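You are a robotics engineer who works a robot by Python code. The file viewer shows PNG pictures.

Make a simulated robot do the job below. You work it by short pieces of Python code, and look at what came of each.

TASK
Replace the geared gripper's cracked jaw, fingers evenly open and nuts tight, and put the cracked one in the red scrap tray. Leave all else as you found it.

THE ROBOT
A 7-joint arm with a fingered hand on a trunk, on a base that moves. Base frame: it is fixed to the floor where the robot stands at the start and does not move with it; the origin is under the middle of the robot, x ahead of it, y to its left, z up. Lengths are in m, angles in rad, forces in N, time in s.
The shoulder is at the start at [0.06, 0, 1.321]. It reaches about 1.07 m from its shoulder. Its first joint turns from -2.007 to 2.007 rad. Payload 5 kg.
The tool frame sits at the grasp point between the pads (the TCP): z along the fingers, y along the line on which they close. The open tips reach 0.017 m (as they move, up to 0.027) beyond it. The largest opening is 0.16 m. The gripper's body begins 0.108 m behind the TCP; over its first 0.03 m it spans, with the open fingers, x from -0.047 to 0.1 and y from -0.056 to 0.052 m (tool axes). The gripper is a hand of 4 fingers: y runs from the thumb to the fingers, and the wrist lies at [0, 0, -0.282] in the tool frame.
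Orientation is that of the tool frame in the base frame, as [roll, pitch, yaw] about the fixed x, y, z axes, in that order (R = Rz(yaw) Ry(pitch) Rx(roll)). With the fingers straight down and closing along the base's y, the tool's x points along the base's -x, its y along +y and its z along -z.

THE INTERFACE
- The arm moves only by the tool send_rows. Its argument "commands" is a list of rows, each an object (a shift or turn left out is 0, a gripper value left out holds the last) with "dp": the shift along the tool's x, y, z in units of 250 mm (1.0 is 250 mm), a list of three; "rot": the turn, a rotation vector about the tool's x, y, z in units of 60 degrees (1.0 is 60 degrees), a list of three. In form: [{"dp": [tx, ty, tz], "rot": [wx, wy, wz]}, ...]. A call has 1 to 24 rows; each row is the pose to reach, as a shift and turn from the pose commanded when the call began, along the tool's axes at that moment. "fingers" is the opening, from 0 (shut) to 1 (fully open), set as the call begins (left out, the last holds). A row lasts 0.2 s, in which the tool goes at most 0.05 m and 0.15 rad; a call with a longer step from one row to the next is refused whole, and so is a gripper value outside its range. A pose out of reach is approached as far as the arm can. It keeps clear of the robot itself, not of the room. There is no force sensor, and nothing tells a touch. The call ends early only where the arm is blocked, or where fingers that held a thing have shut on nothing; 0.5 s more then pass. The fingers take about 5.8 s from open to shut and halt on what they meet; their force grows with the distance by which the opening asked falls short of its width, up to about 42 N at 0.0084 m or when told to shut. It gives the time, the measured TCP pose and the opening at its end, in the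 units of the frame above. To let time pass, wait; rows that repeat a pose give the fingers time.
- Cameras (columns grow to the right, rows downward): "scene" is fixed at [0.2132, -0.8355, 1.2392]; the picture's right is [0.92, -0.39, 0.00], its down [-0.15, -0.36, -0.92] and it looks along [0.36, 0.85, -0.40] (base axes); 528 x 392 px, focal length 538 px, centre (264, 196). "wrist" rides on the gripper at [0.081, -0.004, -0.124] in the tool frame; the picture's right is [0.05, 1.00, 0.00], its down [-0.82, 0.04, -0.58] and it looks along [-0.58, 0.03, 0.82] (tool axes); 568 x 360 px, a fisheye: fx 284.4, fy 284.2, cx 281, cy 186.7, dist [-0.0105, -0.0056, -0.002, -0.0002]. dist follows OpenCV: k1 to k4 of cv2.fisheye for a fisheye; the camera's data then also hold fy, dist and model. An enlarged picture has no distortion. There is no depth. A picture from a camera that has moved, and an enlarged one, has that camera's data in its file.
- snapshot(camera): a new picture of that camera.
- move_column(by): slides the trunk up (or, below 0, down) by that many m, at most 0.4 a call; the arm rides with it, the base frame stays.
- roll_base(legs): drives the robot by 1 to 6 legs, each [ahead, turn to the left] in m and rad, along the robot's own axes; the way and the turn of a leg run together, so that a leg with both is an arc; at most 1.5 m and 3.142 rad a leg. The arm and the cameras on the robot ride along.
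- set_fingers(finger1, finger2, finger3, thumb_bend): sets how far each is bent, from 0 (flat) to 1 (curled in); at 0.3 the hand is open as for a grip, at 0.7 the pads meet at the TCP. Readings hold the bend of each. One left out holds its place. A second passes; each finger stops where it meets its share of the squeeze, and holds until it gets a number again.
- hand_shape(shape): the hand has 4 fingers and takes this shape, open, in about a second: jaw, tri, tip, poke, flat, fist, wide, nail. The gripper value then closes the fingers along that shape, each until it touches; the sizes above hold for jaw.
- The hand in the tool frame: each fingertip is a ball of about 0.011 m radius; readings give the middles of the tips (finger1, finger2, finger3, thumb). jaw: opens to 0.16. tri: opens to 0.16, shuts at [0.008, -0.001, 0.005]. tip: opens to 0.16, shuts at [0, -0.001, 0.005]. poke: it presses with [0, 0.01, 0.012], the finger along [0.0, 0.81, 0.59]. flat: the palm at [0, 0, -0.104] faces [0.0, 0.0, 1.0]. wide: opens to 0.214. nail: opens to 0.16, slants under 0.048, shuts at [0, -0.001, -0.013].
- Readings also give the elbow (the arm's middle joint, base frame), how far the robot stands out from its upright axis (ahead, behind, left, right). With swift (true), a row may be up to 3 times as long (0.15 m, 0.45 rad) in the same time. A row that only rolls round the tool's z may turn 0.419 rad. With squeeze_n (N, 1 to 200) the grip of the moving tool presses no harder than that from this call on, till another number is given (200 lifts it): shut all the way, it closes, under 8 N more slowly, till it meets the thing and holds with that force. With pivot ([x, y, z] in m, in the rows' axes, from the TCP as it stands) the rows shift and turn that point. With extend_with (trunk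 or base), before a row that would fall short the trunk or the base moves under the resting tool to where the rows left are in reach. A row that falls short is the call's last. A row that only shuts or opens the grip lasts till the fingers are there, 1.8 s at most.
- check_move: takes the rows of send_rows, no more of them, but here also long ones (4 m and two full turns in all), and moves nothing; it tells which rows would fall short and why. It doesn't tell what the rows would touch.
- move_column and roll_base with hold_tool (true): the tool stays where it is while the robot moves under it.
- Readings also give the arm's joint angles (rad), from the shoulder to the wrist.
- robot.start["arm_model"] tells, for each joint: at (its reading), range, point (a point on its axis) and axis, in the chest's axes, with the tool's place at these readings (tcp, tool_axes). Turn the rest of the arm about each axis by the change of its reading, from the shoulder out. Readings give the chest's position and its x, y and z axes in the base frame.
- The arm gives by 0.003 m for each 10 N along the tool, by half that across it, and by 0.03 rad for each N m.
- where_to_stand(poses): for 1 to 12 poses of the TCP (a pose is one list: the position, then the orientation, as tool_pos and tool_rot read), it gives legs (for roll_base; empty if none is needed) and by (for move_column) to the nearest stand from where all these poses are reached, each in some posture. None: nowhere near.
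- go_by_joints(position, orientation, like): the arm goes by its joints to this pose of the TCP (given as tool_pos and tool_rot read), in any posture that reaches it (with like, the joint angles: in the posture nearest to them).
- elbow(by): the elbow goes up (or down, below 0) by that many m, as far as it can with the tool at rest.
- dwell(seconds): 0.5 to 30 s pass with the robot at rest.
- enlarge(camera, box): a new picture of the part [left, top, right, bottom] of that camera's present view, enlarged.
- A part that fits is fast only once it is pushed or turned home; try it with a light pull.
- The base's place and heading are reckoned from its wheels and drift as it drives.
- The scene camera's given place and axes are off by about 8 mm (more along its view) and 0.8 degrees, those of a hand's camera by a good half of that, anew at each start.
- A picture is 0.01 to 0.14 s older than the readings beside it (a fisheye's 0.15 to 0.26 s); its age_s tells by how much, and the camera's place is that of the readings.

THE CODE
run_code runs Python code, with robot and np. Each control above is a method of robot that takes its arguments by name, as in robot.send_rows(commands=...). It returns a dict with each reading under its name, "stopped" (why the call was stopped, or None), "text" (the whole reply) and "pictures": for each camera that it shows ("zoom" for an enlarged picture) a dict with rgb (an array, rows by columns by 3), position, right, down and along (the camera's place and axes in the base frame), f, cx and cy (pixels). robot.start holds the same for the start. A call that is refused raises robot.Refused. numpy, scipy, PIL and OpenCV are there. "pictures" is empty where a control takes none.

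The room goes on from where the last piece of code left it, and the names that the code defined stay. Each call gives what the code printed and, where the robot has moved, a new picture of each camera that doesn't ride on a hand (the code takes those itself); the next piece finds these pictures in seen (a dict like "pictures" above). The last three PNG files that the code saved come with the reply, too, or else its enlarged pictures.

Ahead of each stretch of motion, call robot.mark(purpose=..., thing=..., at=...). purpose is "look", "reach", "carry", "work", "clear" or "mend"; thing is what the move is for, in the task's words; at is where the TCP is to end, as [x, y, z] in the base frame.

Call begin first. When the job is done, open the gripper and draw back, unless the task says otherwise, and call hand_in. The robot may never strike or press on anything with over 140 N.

Request:
begin()

```text
The code runs in /workdir/runs/start0.
time: 0.0
tool_pos: [0.2768, -0.4201, 0.9976]
tool_rot: [-3.141, 0.0, 3.141]
finger_gap: 0.1599
shape: jaw
bend: [0.3, 0.3, 0.3, 0.3]
fingertips: [[0.0301, 0.0898, 0.0069], [-0.0004, 0.0895, 0.0076], [-0.0303, 0.0904, 0.0074], [0.0, -0.0916, 0.004]]
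joint angles: [1.312, 0.639, 0.255, 2.047, -0.469, 0.571, -2.534]
elbow: [0.1368, -0.251, 1.6092]
trunk travel left (down, up): [-0.93, 0.06]
robot x, y, heading: [0.0054, -0.0001, -0.001]
stands out: [0.344, 0.302, 0.345, 0.527]
chest position: [-0.0003, 0.0, 1.3209]
chest axes: [[1.0, 0.0, 0.0], [0.0, 1.0, 0.0001], [0.0, -0.0001, 1.0]]
at 0 s; pictures: scene
```

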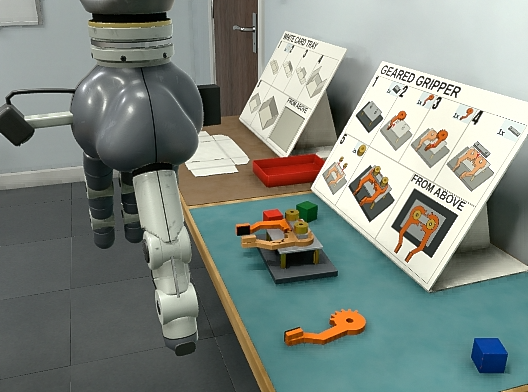

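```python
from PIL import Image
print(robot.start.keys())
print(robot.start['text'])
print(robot.start['arm_model'])
def sv(p,name,scale=1):
    im=Image.fromarray(p['rgb'])
    if scale!=1: im=im.resize((int(im.width*scale),int(im.height*scale)),Image.LANCZOS)
    im.save(name)
r=robot.enlarge(camera='scene',box=[310,50,528,300]); sv(r['pictures']['zoom'],'a.png'); print(r['pictures']['zoom']['rgb'].shape)
r=robot.enlarge(camera='scene',box=[225,190,345,290]); sv(r['pictures']['zoom'],'b.png')
r=robot.enlarge(camera='scene',box=[275,290,375,365]); sv(r['pictures']['zoom'],'c.png')
```

```text
dict_keys(['stopped', 'text', 'time', 'tool_pos', 'tool_rot', 'finger_gap', 'shape', 'bend', 'fingertips', 'joint angles', 'elbow', 'trunk travel left (down, up)', 'robot x, y, heading', 'stands out', 'chest position', 'chest axes', 'pictures', 'arm_model'])
time: 0.0
tool_pos: [0.2768, -0.4201, 0.9976]
tool_rot: [-3.141, 0.0, 3.141]
finger_gap: 0.1599
shape: jaw
bend: [0.3, 0.3, 0.3, 0.3]
fingertips: [[0.0301, 0.0898, 0.0069], [-0.0004, 0.0895, 0.0076], [-0.0303, 0.0904, 0.0074], [0.0, -0.0916, 0.004]]
joint angles: [1.312, 0.639, 0.255, 2.047, -0.469, 0.571, -2.534]
elbow: [0.1368, -0.251, 1.6092]
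trunk travel left (down, up): [-0.93, 0.06]
robot x, y, heading: [0.0054, -0.0001, -0.001]
stands out: [0.344, 0.302, 0.345, 0.527]
chest position: [-0.0003, 0.0, 1.3209]
chest axes: [[1.0, 0.0, 0.0], [0.0, 1.0, 0.0001], [0.0, -0.0001, 1.0]]
{'at': [1.31214, 0.63931, 0.25534, 2.04727, -0.47002, 0.57107, -2.53422], 'range': [[-1.95477, 1.95477], [-0.31416, 2.70526], [-2.56563, 2.56563], [0.03491, 2.56563], [-2.86234, 2.86234], [-2.86234, 2.86234], [-3.00197, 3.00197]], 'point': [[0.06, 0.0001, -0.0999], [0.06, 0.0001, 0.0001], [0.0777, -0.0668, 0.0932], [0.1365, -0.2501, 0.2878], [0.1906, -0.3262, 0.1947], [0.2771, -0.4185, -0.0409], [0.2771, -0.4185, -0.1109]], 'axis': [[0.0, -0.0001, -1.0], [0.9667, 0.2558, 0.0], [0.1526, -0.5767, 0.8026], [0.8835, 0.4435, 0.1507], [0.3235, -0.3452, -0.881], [0.7111, 0.4941, -0.5002], [0.0, -0.0001, -1.0]], 'slides': [False, False, False, False, False, False, False], 'tcp': [0.2771, -0.4186, -0.3226], 'tool_axes': [[-1.0, 0.0, 0.0], [0.0, 1.0, -0.0001], [0.0, -0.0001, -1.0]]}
(392, 528, 3)
at 0 s; pictures: a.png, b.png, c.png
```

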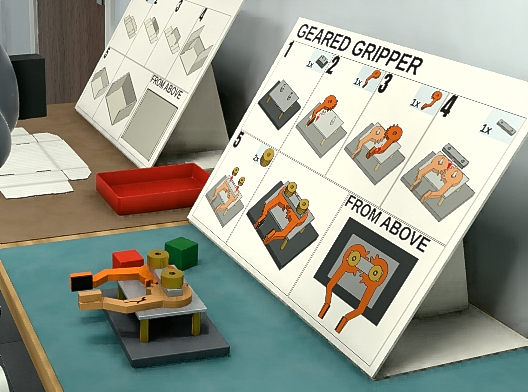

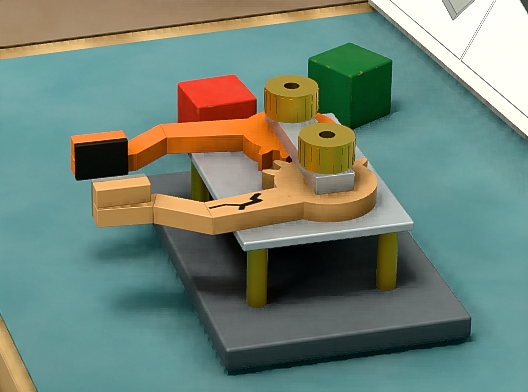

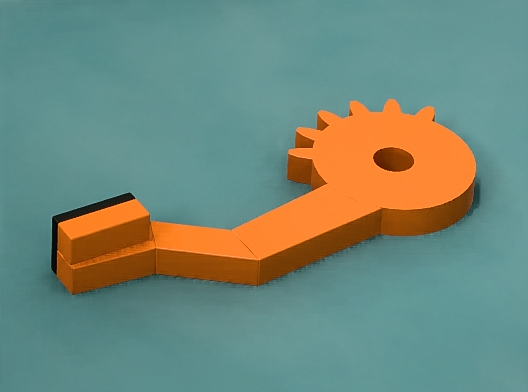

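```python
r=robot.enlarge(camera='scene',box=[345,70,445,165]); sv(r['pictures']['zoom'],'a.png',2)
r=robot.enlarge(camera='scene',box=[410,90,528,200]); sv(r['pictures']['zoom'],'b.png',2)
r=robot.enlarge(camera='scene',box=[310,130,410,225]); sv(r['pictures']['zoom'],'c.png',2)
```

```text
at 0 s; pictures: a.png, b.png, c.png
```

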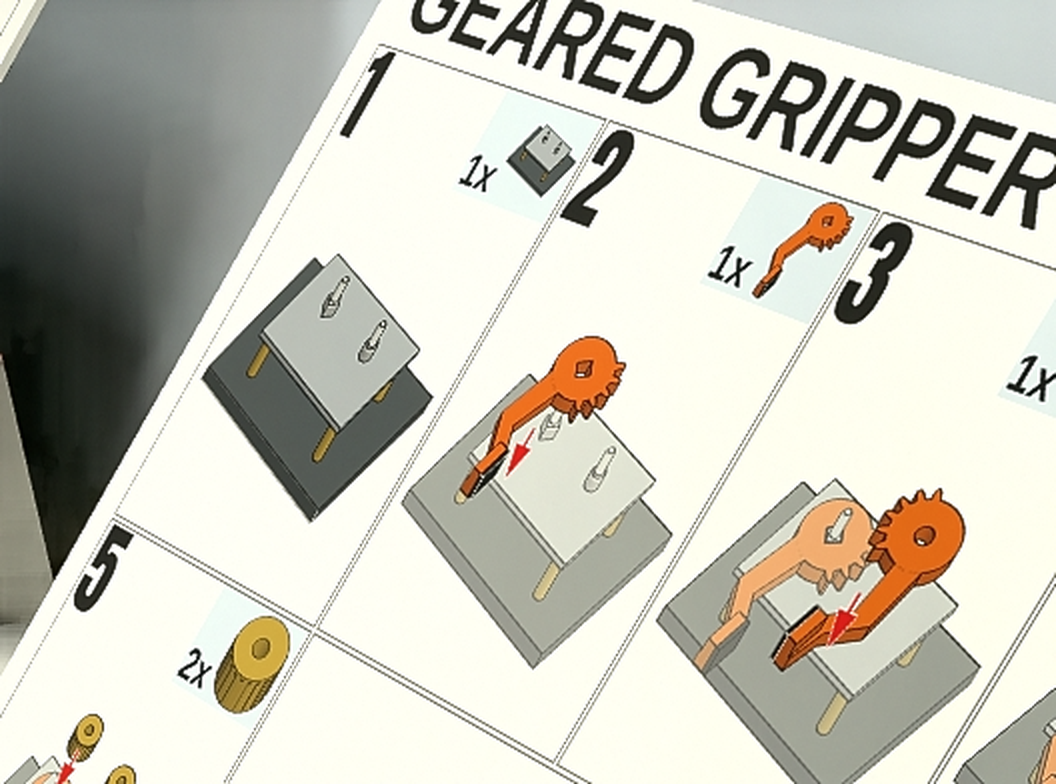

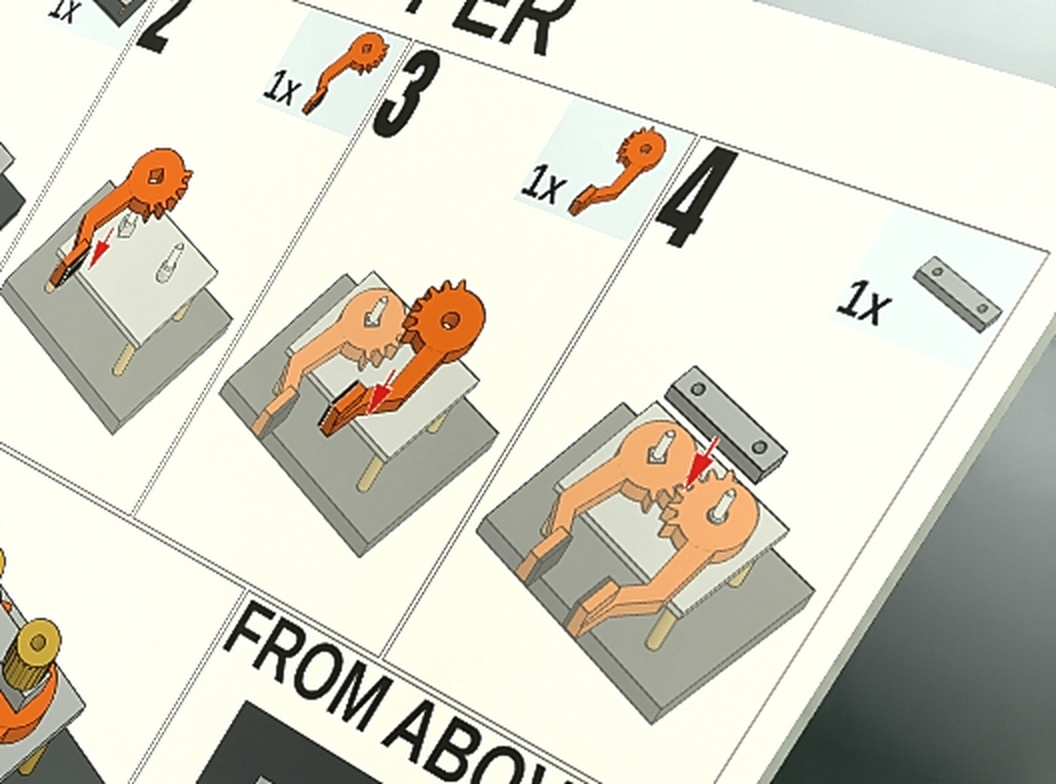

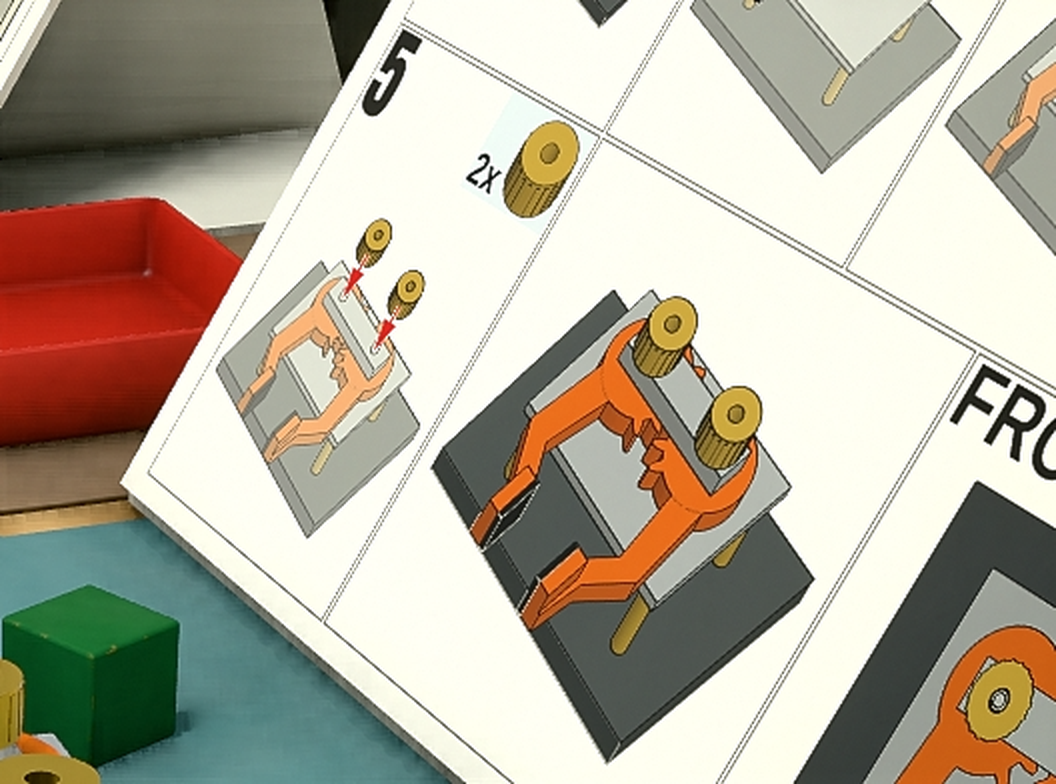

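```python
r=robot.enlarge(camera='scene',box=[380,175,480,270]); sv(r['pictures']['zoom'],'a.png',2)
r=robot.snapshot(camera='wrist'); sv(r['pictures']['wrist'],'b.png',2); print({k:v for k,v in r['pictures']['wrist'].items() if k!='rgb'})
r=robot.enlarge(camera='scene',box=[250,200,330,260]); sv(r['pictures']['zoom'],'c.png',2);print({k:v for k,v in r['pictures']['zoom'].items() if k!='rgb'})
print({k:v for k,v in robot.start['pictures']['scene'].items() if k!='rgb'})
```

```text
{'position': array([ 0.1946, -0.4236,  1.1217]), 'right': array([-5.090e-02,  9.987e-01,  3.000e-04]), 'down': array([0.8149, 0.0414, 0.5781]), 'along': array([ 0.5774,  0.0298, -0.8159]), 'f': 284.4, 'cx': 281.0, 'cy': 186.7, 'fy': 284.2, 'dist': array([-0.0105, -0.0056, -0.002 , -0.0002]), 'model': 'fisheye', 'age_s': 0.219}
{'position': array([ 0.2132, -0.8355,  1.2392]), 'right': array([ 0.9214, -0.3886,  0.    ]), 'down': array([-0.1538, -0.3646, -0.9184]), 'along': array([ 0.3568,  0.8462, -0.3957]), 'f': 3518.2, 'cx': 94.1, 'cy': -26.1, 'age_s': 0.063}
{'position': array([ 0.2132, -0.8355,  1.2392]), 'right': array([ 0.9214, -0.3886,  0.    ]), 'down': array([-0.1538, -0.3646, -0.9184]), 'along': array([ 0.3568,  0.8462, -0.3957]), 'f': 538.5, 'cx': 264.0, 'cy': 196.0, 'age_s': 0.063}
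at 0 s; pictures: a.png, b.png, c.png
```

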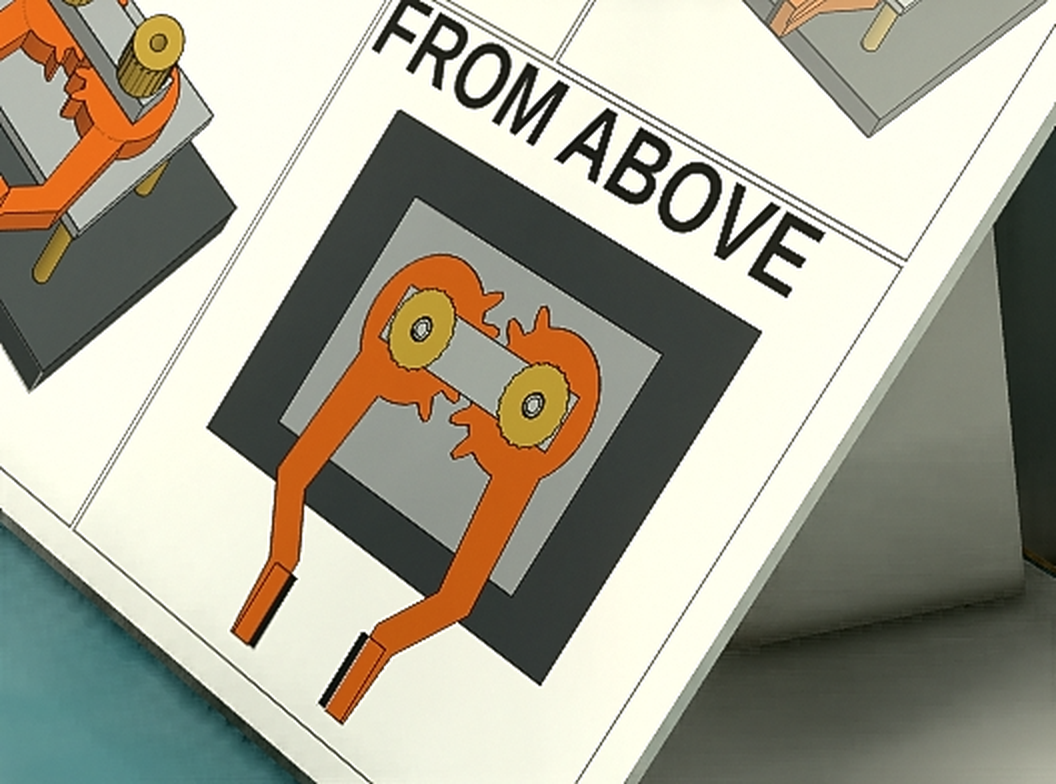

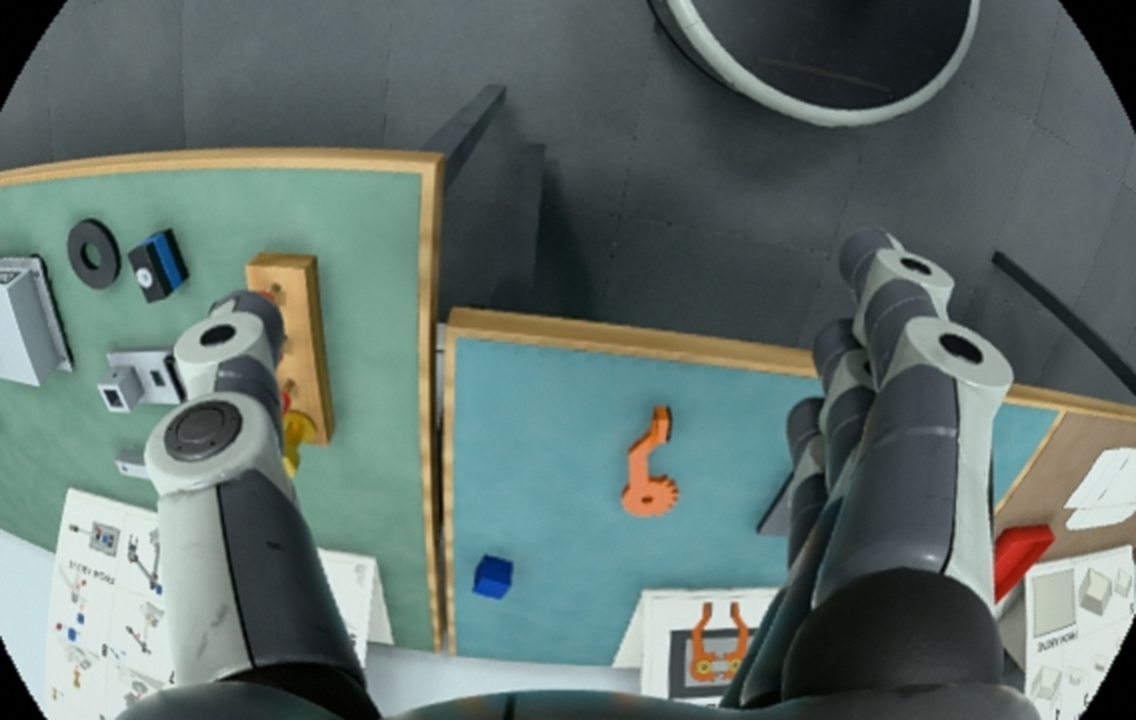

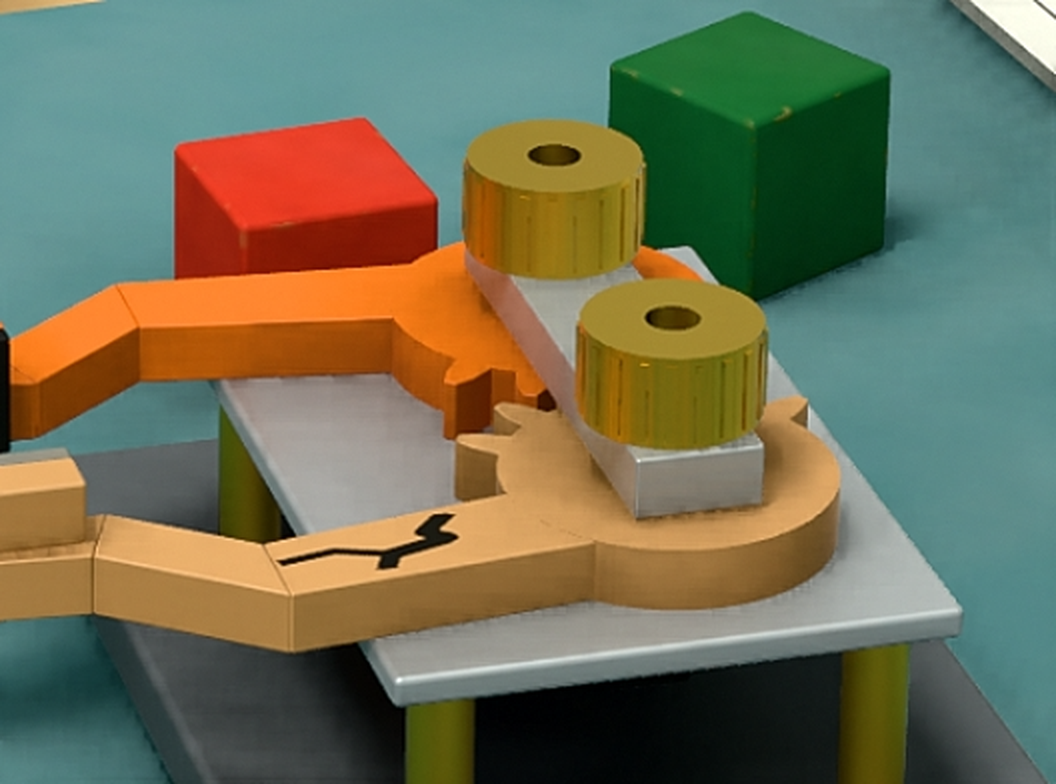

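```python
import cv2
from scipy.spatial.transform import Rotation as Rot
from scipy.optimize import least_squares
def ray(p,u,v):
    if p.get('model')=='fisheye':
        K=np.array([[p['f'],0,p['cx']],[0,p['fy'],p['cy']],[0,0,1]])
        x,y=cv2.fisheye.undistortPoints(np.array([[[u,v]]],float),K,np.array(p['dist']))[0,0]
    else:
        x=(u-p['cx'])/p['f']; y=(v-p['cy'])/p['f']
    d=x*np.array(p['right'])+y*np.array(p['down'])+np.array(p['along'])
    return np.array(p['position']),d/np.linalg.norm(d)
def onz(p,u,v,z):
    o,d=ray(p,u,v); return o+d*(z-o[2])/d[2]
def proj(p,P):
    P=np.atleast_2d(P)-np.array(p['position'])
    X=P@np.array([p['right'],p['down'],p['along']]).T
    if p.get('model')=='fisheye':
        r=np.hypot(X[:,0],X[:,1]); th=np.arctan2(r,X[:,2]); k=p['dist']
        td=th*(1+k[0]*th**2+k[1]*th**4+k[2]*th**6+k[3]*th**8)
        return np.c_[p['cx']+p['f']*td*X[:,0]/r,p['cy']+p['fy']*td*X[:,1]/r]
    return np.c_[p['cx']+p['f']*X[:,0]/X[:,2],p['cy']+p['f']*X[:,1]/X[:,2]]
def tri(rays):
    A=np.zeros((3,3));b=np.zeros(3)
    for o,d in rays:
        M=np.eye(3)-np.outer(d,d);A+=M;b+=M@o
    P=np.linalg.solve(A,b)
    return P,[float(np.linalg.norm(np.cross(P-o,d))) for o,d in rays]
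def zoom(cam,box,name=None,scale=2):
    p=robot.enlarge(camera=cam,box=[float(b) for b in box])['pictures']['zoom']
    if name: sv(p,name,scale)
    return p
def info(p): print({k:(np.round(v,4).tolist() if not isinstance(v,str) else v) for k,v in p.items() if k!='rgb'},p['rgb'].shape)
S0=robot.start['pictures']['scene']
w0=zoom('wrist',[280,195,380,265],'a.png'); info(w0)
s_sp=zoom('scene',[280,295,372,363],'b.png'); info(s_sp)
s_g=zoom('scene',[230,200,345,285],'c.png'); info(s_g)
```

```text
{'position': [0.1946, -0.4236, 1.1217], 'right': [-0.0509, 0.9987, 0.0003], 'down': [0.8149, 0.0414, 0.5781], 'along': [0.5774, 0.0298, -0.8159], 'f': 1504.2, 'cx': 5.4, 'cy': 39.1, 'age_s': 0.219} (568, 568, 3)
{'position': [0.2132, -0.8355, 1.2392], 'right': [0.9214, -0.3886, 0.0], 'down': [-0.1538, -0.3646, -0.9184], 'along': [0.3568, 0.8462, -0.3957], 'f': 3090.6, 'cx': -91.8, 'cy': -567.3, 'age_s': 0.063} (392, 528, 3)
{'position': [0.2132, -0.8355, 1.2392], 'right': [0.9214, -0.3886, 0.0], 'down': [-0.1538, -0.3646, -0.9184], 'along': [0.3568, 0.8462, -0.3957], 'f': 2472.4, 'cx': 156.1, 'cy': -17.5, 'age_s': 0.063} (392, 528, 3)
at 0 s; pictures: a.png, b.png, c.png
```

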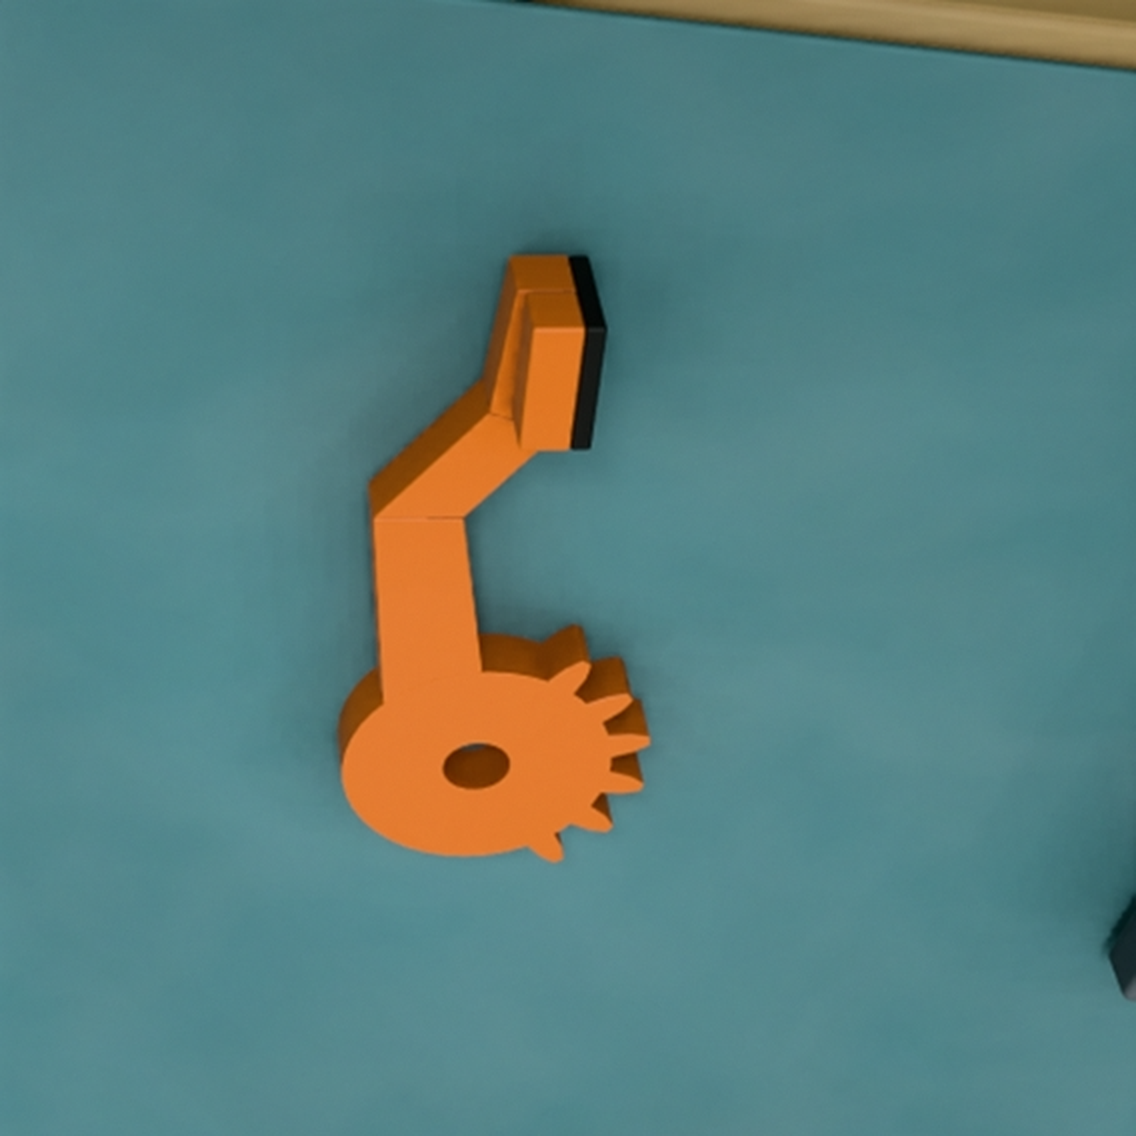

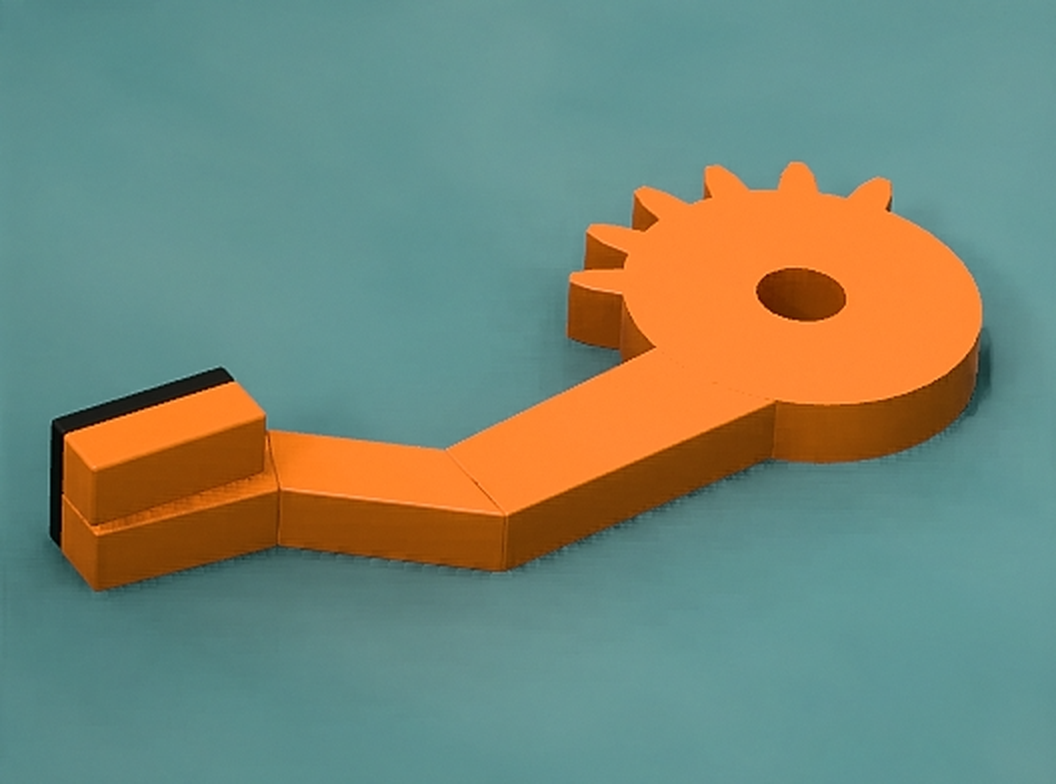

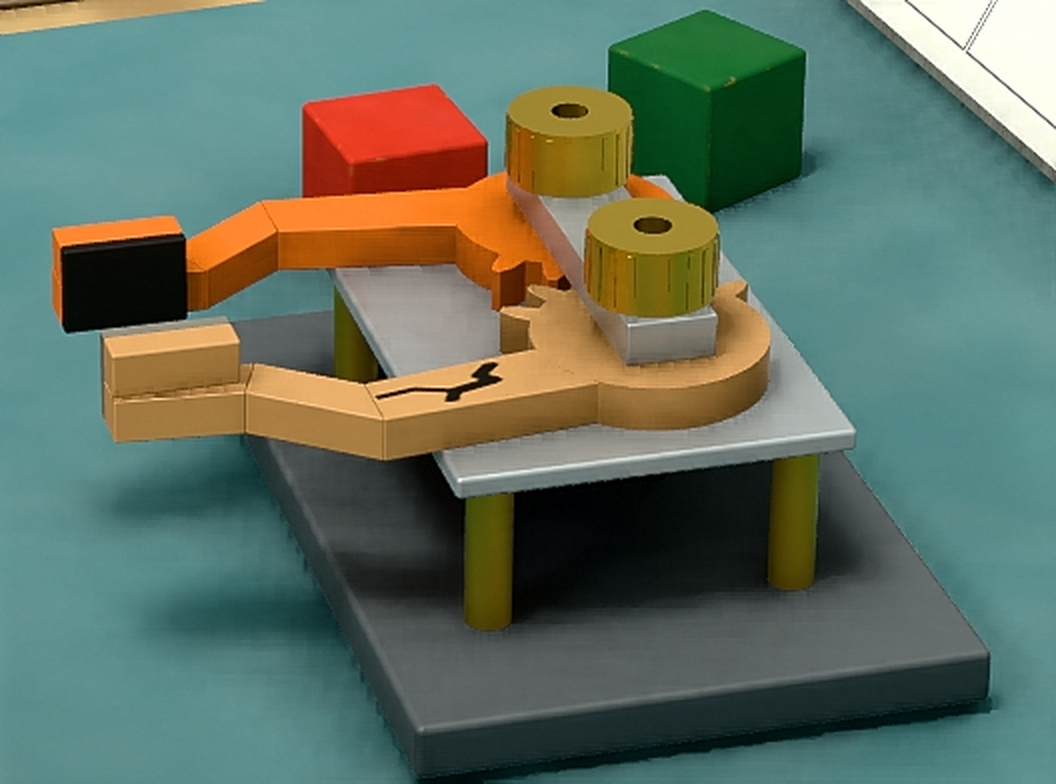

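```python
def R2(p,u,v,s=2): return ray(p,(u+0.5)/s-0.5,(v+0.5)/s-0.5)
def Z2(p,u,v,z,s=2): return onz(p,(u+0.5)/s-0.5,(v+0.5)/s-0.5,z)
pairs={'hole':((476.5,766),(801,294)),'elb_o':((375,518),(505,515)),'elb_i':((464,518),(446,449)),'root_o':((384,704),(775,401)),'root_i':((482,672),(655,348)),'padtop_tip_o':((534,328),(97,471)),'padtop_base_o':((521,449),(264,417)),'tip_bot_o':((511,257),(99,590)),'elb_o_bot':((369,484),(505,571))}
for k,(a,b) in pairs.items():
    P,e=tri([R2(w0,*a),R2(s_sp,*b)]); print(k,P.round(4),np.round(e,4))
```

```text
hole [ 0.549  -0.3327  0.802 ] [0.0007 0.0007]
elb_o [ 0.4977 -0.3548  0.8019] [0.0009 0.0009]
elb_i [ 0.4973 -0.3418  0.8016] [0.001 0.001]
root_o [ 0.5358 -0.3488  0.802 ] [0.0007 0.0007]
root_i [ 0.5283 -0.3348  0.8018] [0.0007 0.0007]
padtop_tip_o [ 0.4551 -0.339   0.8091] [0.0012 0.0012]
padtop_base_o [ 0.4764 -0.3376  0.8094] [0.0009 0.0009]
tip_bot_o [ 0.4551 -0.34    0.7938] [0.0012 0.0012]
elb_o_bot [ 0.498  -0.3549  0.7943] [0.0009 0.0009]
at 0 s; pictures: none, as the robot has not moved
```

```python
ZT=0.794
for k,(u,v) in {'base_fr_bot':(988,698),'base_fl_bot':(418,780)}.items(): print(k,Z2(s_g,u,v,ZT).round(4))
def height(p,uvb,uvt,zb):
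    B=Z2(p,*uvb,zb); o,d=R2(p,*uvt); t=np.dot((B-o)[:2],d[:2])/np.dot(d[:2],d[:2]); return B,(o+t*d)
print(height(s_g,(988,698),(990,652),ZT))
zb=ZT+0.010
print('leg',height(s_g,(489,630),(489,495),zb))
print('leg',height(s_g,(793,590),(795,456),zb))
for z in [0.835,0.84,0.845]:
    print(z,[Z2(s_g,*uv,z).round(4) for uv in [(459,483),(855,430),(667,177)]])
for z in [0.86,0.865,0.87,0.875]:
    print(z,[Z2(s_g,*uv,z).round(4) for uv in [(653,225),(569,110)]])
for k,uv in {'tray_fl':(266,187),'tray_fr':(315,184),'card_l':(311,190),'card_r':(429,291),'blue':(490,372),'edge1':(262,390),'edge2':(190,208),'green':(308,222)}.items(): print(k,onz(S0,*uv,ZT).round(3))
```

```text
base_fr_bot [ 0.5982 -0.2167  0.794 ]
base_fl_bot [ 0.499  -0.2024  0.794 ]
(array([ 0.59820474, -0.21667995,  0.794     ]), array([ 0.59807911, -0.21660182,  0.80300664]))
leg (array([ 0.52253517, -0.17878333,  0.804     ]), array([ 0.5222032 , -0.17862717,  0.83012008]))
leg (array([ 0.57626339, -0.18705936,  0.804     ]), array([ 0.57568514, -0.18673627,  0.83017765]))
0.835 [array([ 0.5156, -0.1809,  0.835 ]), array([ 0.5851, -0.1903,  0.835 ]), array([ 0.6   , -0.0895,  0.835 ])]
0.84 [array([ 0.5119, -0.189 ,  0.84  ]), array([ 0.5805, -0.1983,  0.84  ]), array([ 0.5952, -0.0988,  0.84  ])]
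0.845 [array([ 0.5081, -0.1971,  0.845 ]), array([ 0.5759, -0.2063,  0.845 ]), array([ 0.5904, -0.108 ,  0.845 ])]
0.86 [array([ 0.5653, -0.1518,  0.86  ]), array([ 0.5722, -0.1037,  0.86  ])]
0.865 [array([ 0.5606, -0.1608,  0.865 ]), array([ 0.5675, -0.1134,  0.865 ])]
0.87 [array([ 0.556 , -0.1699,  0.87  ]), array([ 0.5628, -0.123 ,  0.87  ])]
0.875 [array([ 0.5513, -0.1789,  0.875 ]), array([ 0.558 , -0.1327,  0.875 ])]
tray_fl [0.638 0.16  0.794]
tray_fr [0.744 0.134 0.794]
card_l [0.72  0.107 0.794]
card_r [ 0.702 -0.306  0.794]
blue [ 0.657 -0.475  0.794]
edge1 [ 0.396 -0.397  0.794]
edge2 [0.456 0.118 0.794]
green [ 0.643 -0.029  0.794]
at 0 s; pictures: none, as the robot has not moved
```

```python
p=zoom('scene',[130,270,230,365],'a.png')
p=zoom('scene',[60,140,200,260],'b.png')
p=zoom('scene',[0,0,280,200],'c.png')
```

```text
at 0 s; pictures: a.png, b.png, c.png
```

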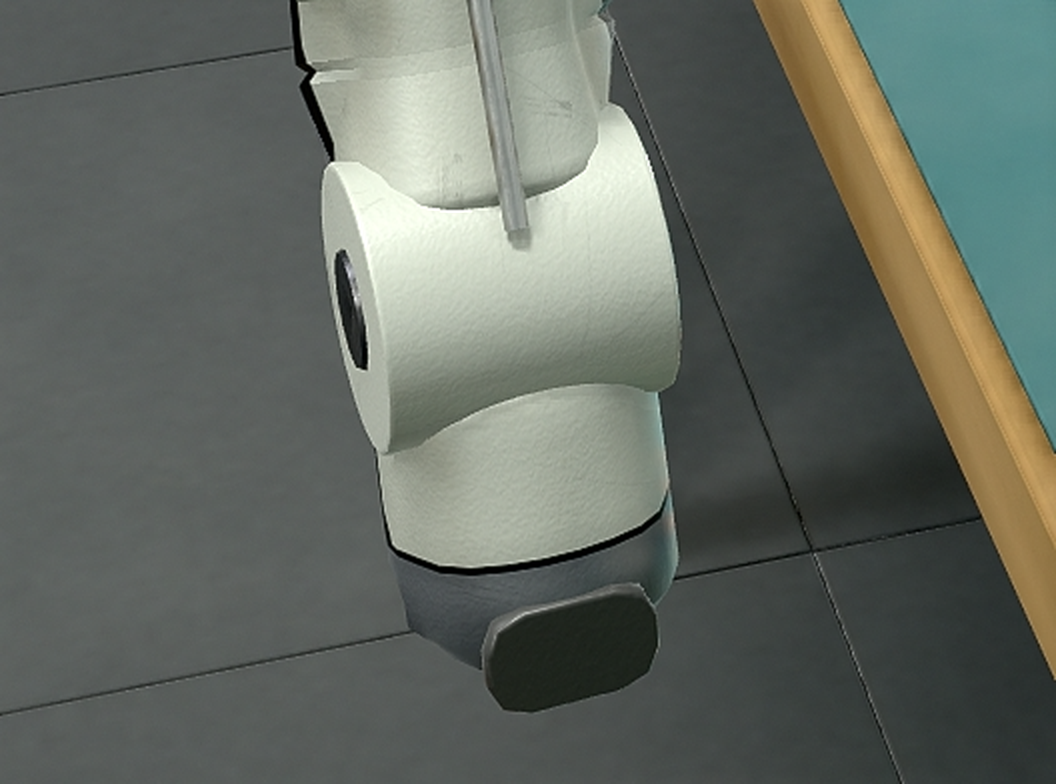

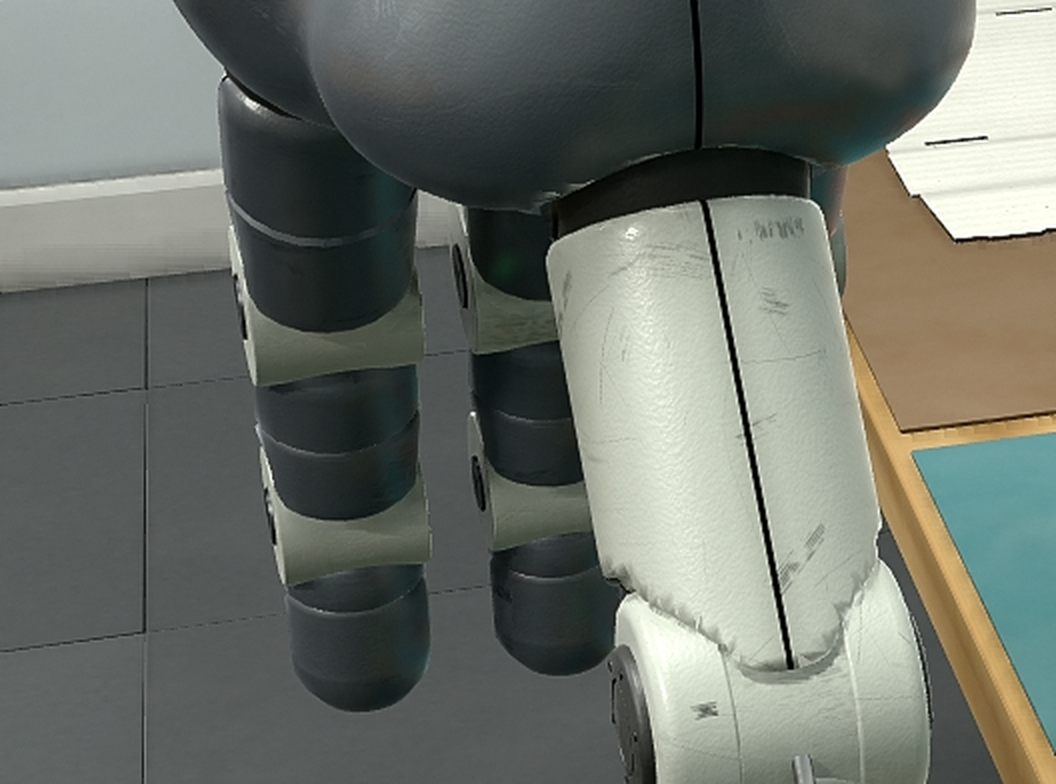

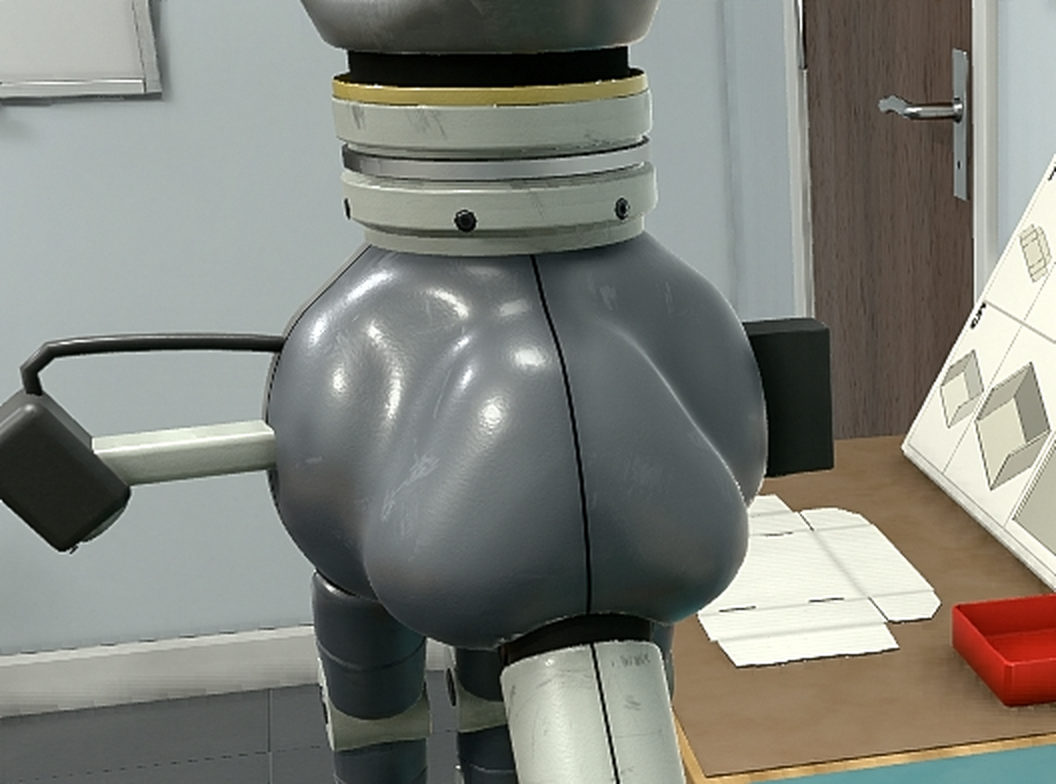

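```python
def Rrpy(r): return Rot.from_euler('xyz',r).as_matrix()
def Rdown(yaw): return Rrpy([np.pi,0,yaw])
st={'p':np.array(robot.start['tool_pos']),'R':Rdown(np.pi),'last':robot.start}
def mkrows(poses):
    rows=[]
    for p,R in poses:
        rows.append({'dp':(st['R'].T@(np.array(p)-st['p'])/0.25).tolist(),'rot':(Rot.from_matrix(st['R'].T@R).as_rotvec()/(np.pi/3)).tolist()})
    return rows
def show(r,j=True):
    print('t',r['time'],'pos',r['tool_pos'],'rot',r['tool_rot'],'gap',r['finger_gap'],'stop',r['stopped'],'cmd',st['p'].round(4))
    if j: print('  tips',r['fingertips'],'\n  q',r['joint angles'])
def send(poses,quiet=False,**kw):
    r=robot.send_rows(commands=mkrows(poses),**kw)
    st['last']=r
    if r['stopped']:
        print('STOPPED',r['text']); st['p']=np.array(r['tool_pos']); st['R']=Rrpy(r['tool_rot'])
    else:
        st['p']=np.array(poses[-1][0],float); st['R']=poses[-1][1]
    if not quiet: show(r)
    return r
def path(ways,v=0.035,w=0.12,ease=True,nmin=1):
    # ways: list of (p,R); smooth speed profile along the polyline
    pts=[(st['p'],st['R'])]+[(np.array(p,float),R) for p,R in ways]
    c=[max(np.linalg.norm(b[0]-a[0])/v,np.linalg.norm(Rot.from_matrix(a[1].T@b[1]).as_rotvec())/w,1e-6) for a,b in zip(pts[:-1],pts[1:])]
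    C=np.r_[0,np.cumsum(c)]
    n=max(nmin,int(np.ceil(C[-1]+(2 if ease and C[-1]>1.5 else 0))))
    sp=np.ones(n)
    if ease and n>=4: sp[0]=sp[-1]=0.3; sp[1]=sp[-2]=0.7
    s=np.cumsum(sp)/sp.sum()*C[-1]
    out=[]
    for x in s:
        i=min(np.searchsorted(C,x,side='right')-1,len(c)-1); f=min(1,(x-C[i])/c[i]); a,b=pts[i],pts[i+1]
        out.append((a[0]+f*(b[0]-a[0]),a[1]@Rot.from_rotvec(f*Rot.from_matrix(a[1].T@b[1]).as_rotvec()).as_matrix()))
    return out
def go(p,R=None,v=0.035,w=0.12,nmin=1,**kw):
    return send(path([(p,st['R'] if R is None else R)],v,w,nmin=nmin),**kw)
YM=-0.143
Y0=np.pi/2+YM
print(robot.check_move(commands=mkrows([([0.563,-0.157,0.93],Rdown(Y0)),([0.563,-0.157,0.865],Rdown(Y0))]))['text'])
w0_read=robot.start
W0=robot.snapshot(camera='wrist')['pictures']['wrist']
robot.mark(purpose='reach',thing='near nut',at=[0.563,-0.157,0.865])
r=robot.hand_shape(shape='tip'); print(r['text'])
r=go([0.46,-0.25,0.965],Rdown(np.pi+0.64*(Y0-np.pi)),fingers=0.5)
print(r['text'],r['pictures'].keys())
W1=robot.snapshot(camera='wrist')['pictures']['wrist']; sv(W1,'a.png',2); w1_read=r
```

```text
every row is in reach
fingertips at the last pose, as now bent (base frame): [[0.657, -0.139, 0.859], [0.652, -0.168, 0.859], [0.648, -0.198, 0.859], [0.472, -0.142, 0.862]]
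time: 0.9
tool_pos: [0.2768, -0.4202, 0.9977]
tool_rot: [-3.141, 0.0, 3.141]
finger_gap: 0.1599
shape: tip
bend: [0.02, 0.3, 0.02, 0.25]
fingertips: [[0.0304, 0.1242, -0.0142], [-0.0004, 0.0895, 0.0076], [-0.0303, 0.1238, -0.0146], [-0.0003, -0.0924, 0.0036]]
joint angles: [1.312, 0.639, 0.255, 2.047, -0.469, 0.571, -2.534]
elbow: [0.1368, -0.251, 1.6092]
trunk travel left (down, up): [-0.93, 0.06]
robot x, y, heading: [0.0054, -0.0001, -0.001]
stands out: [0.344, 0.302, 0.345, 0.527]
chest position: [-0.0003, -0.0001, 1.3209]
chest axes: [[1.0, 0.0, 0.0], [0.0, 1.0, 0.0001], [0.0, -0.0001, 1.0]]
t 3.8 pos [0.4588, -0.249, 0.9642] rot [-3.136, 0.001, 2.042] gap 0.0802 stop None cmd [ 0.46  -0.25   0.965]
  tips [[0.0305, 0.1253, -0.0148], [0.0001, 0.0493, 0.0062], [-0.0301, 0.1255, -0.015], [0.0001, -0.0528, 0.004]] 
  q [0.522, 0.698, -0.037, 2.037, -0.072, 0.473, -1.185]
time: 3.8
tool_pos: [0.4588, -0.249, 0.9642]
tool_rot: [-3.136, 0.001, 2.042]
finger_gap: 0.0802
shape: tip
bend: [0.02, 0.5, 0.02, 0.5]
fingertips: [[0.0305, 0.1253, -0.0148], [0.0001, 0.0493, 0.0062], [-0.0301, 0.1255, -0.015], [0.0001, -0.0528, 0.004]]
joint angles: [0.522, 0.698, -0.037, 2.037, -0.072, 0.473, -1.185]
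elbow: [0.3008, -0.1415, 1.5905]
joints allow a turn about the tool's z of: [5.411, -2.618]
trunk travel left (down, up): [-0.93, 0.06]
robot x, y, heading: [0.0054, -0.0001, -0.001]
stands out: [0.603, 0.302, 0.345, 0.345]
chest position: [-0.0, 0.0001, 1.3209]
chest axes: [[1.0, 0.0, -0.0002], [0.0, 1.0, 0.0], [0.0002, 0.0, 1.0]] dict_keys([])
at 4 s; pictures: scene, a.png
```

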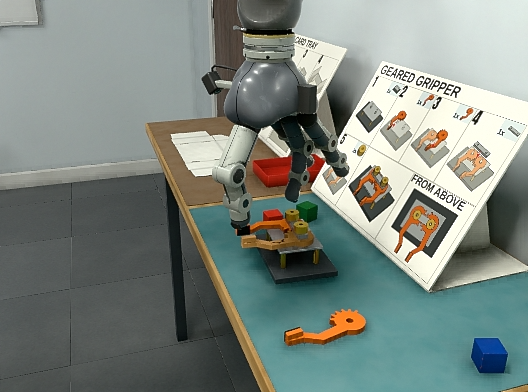

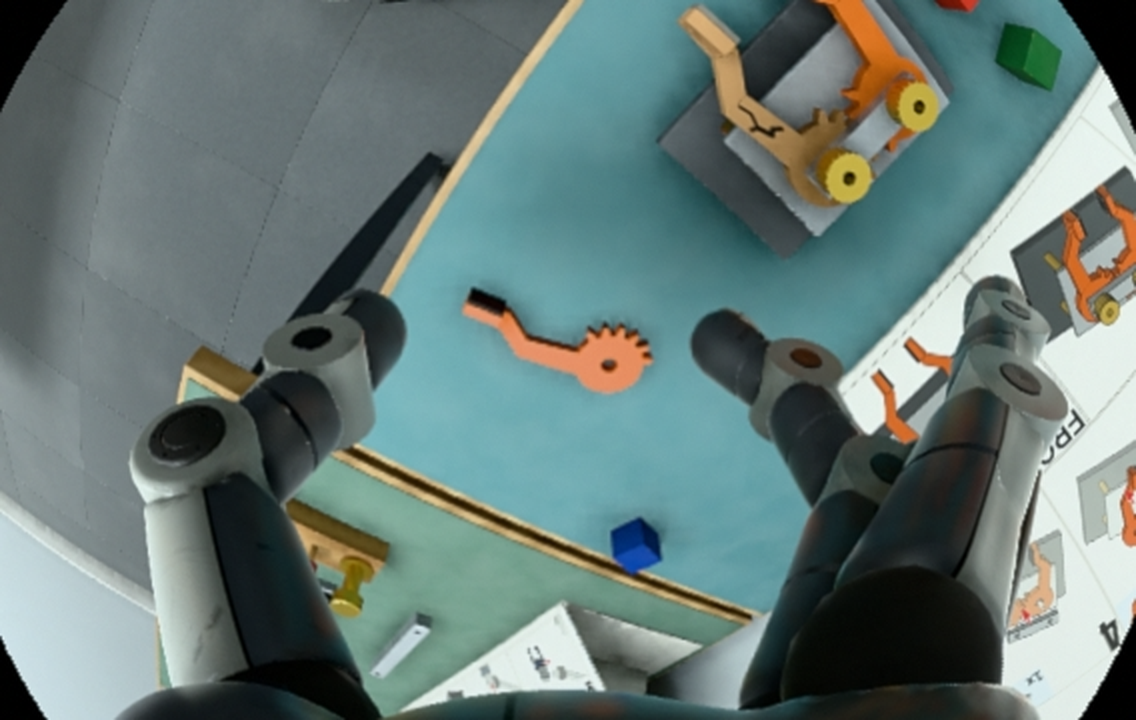

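```python
rr=robot.snapshot(camera='wrist'); print(rr['text']); info(rr['pictures']['wrist']); info(W1)
w1g=zoom('wrist',[375,10,480,120],'a.png'); info(w1g)
w1s=zoom('wrist',[228,120,332,220],'b.png'); info(w1s)
w1G=zoom('wrist',[325,0,480,135],'c.png'); info(w1G)
```

```text
taken
{'position': [0.4187, -0.178, 1.0891], 'right': [0.8667, 0.4988, -0.0058], 'down': [0.4097, -0.7051, 0.5787], 'along': [0.2846, -0.5039, -0.8155], 'f': 284.4, 'cx': 281.0, 'cy': 186.7, 'fy': 284.2, 'dist': [-0.0105, -0.0056, -0.002, -0.0002], 'model': 'fisheye', 'age_s': 0.201} (360, 568, 3)
{'position': [0.4187, -0.178, 1.0891], 'right': [0.8667, 0.4988, -0.0058], 'down': [0.4097, -0.7051, 0.5787], 'along': [0.2846, -0.5039, -0.8155], 'f': 284.4, 'cx': 281.0, 'cy': 186.7, 'fy': 284.2, 'dist': [-0.0105, -0.0056, -0.002, -0.0002], 'model': 'fisheye', 'age_s': 0.201} (360, 568, 3)
{'position': [0.4187, -0.178, 1.0891], 'right': [0.8667, 0.4988, -0.0058], 'down': [0.4097, -0.7051, 0.5787], 'along': [0.2846, -0.5039, -0.8155], 'f': 815.0, 'cx': -285.9, 'cy': 764.4, 'age_s': 0.201} (568, 568, 3)
{'position': [0.4187, -0.178, 1.0891], 'right': [0.8667, 0.4988, -0.0058], 'down': [0.4097, -0.7051, 0.5787], 'along': [0.2846, -0.5039, -0.8155], 'f': 1504.2, 'cx': 289.4, 'cy': 376.4, 'age_s': 0.201} (568, 568, 3)
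{'position': [0.4187, -0.178, 1.0891], 'right': [0.8667, 0.4988, -0.0058], 'down': [0.4097, -0.7051, 0.5787], 'along': [0.2846, -0.5039, -0.8155], 'f': 617.2, 'cx': -97.7, 'cy': 653.6, 'age_s': 0.201} (568, 568, 3)
at 4 s; pictures: a.png, b.png, c.png
```

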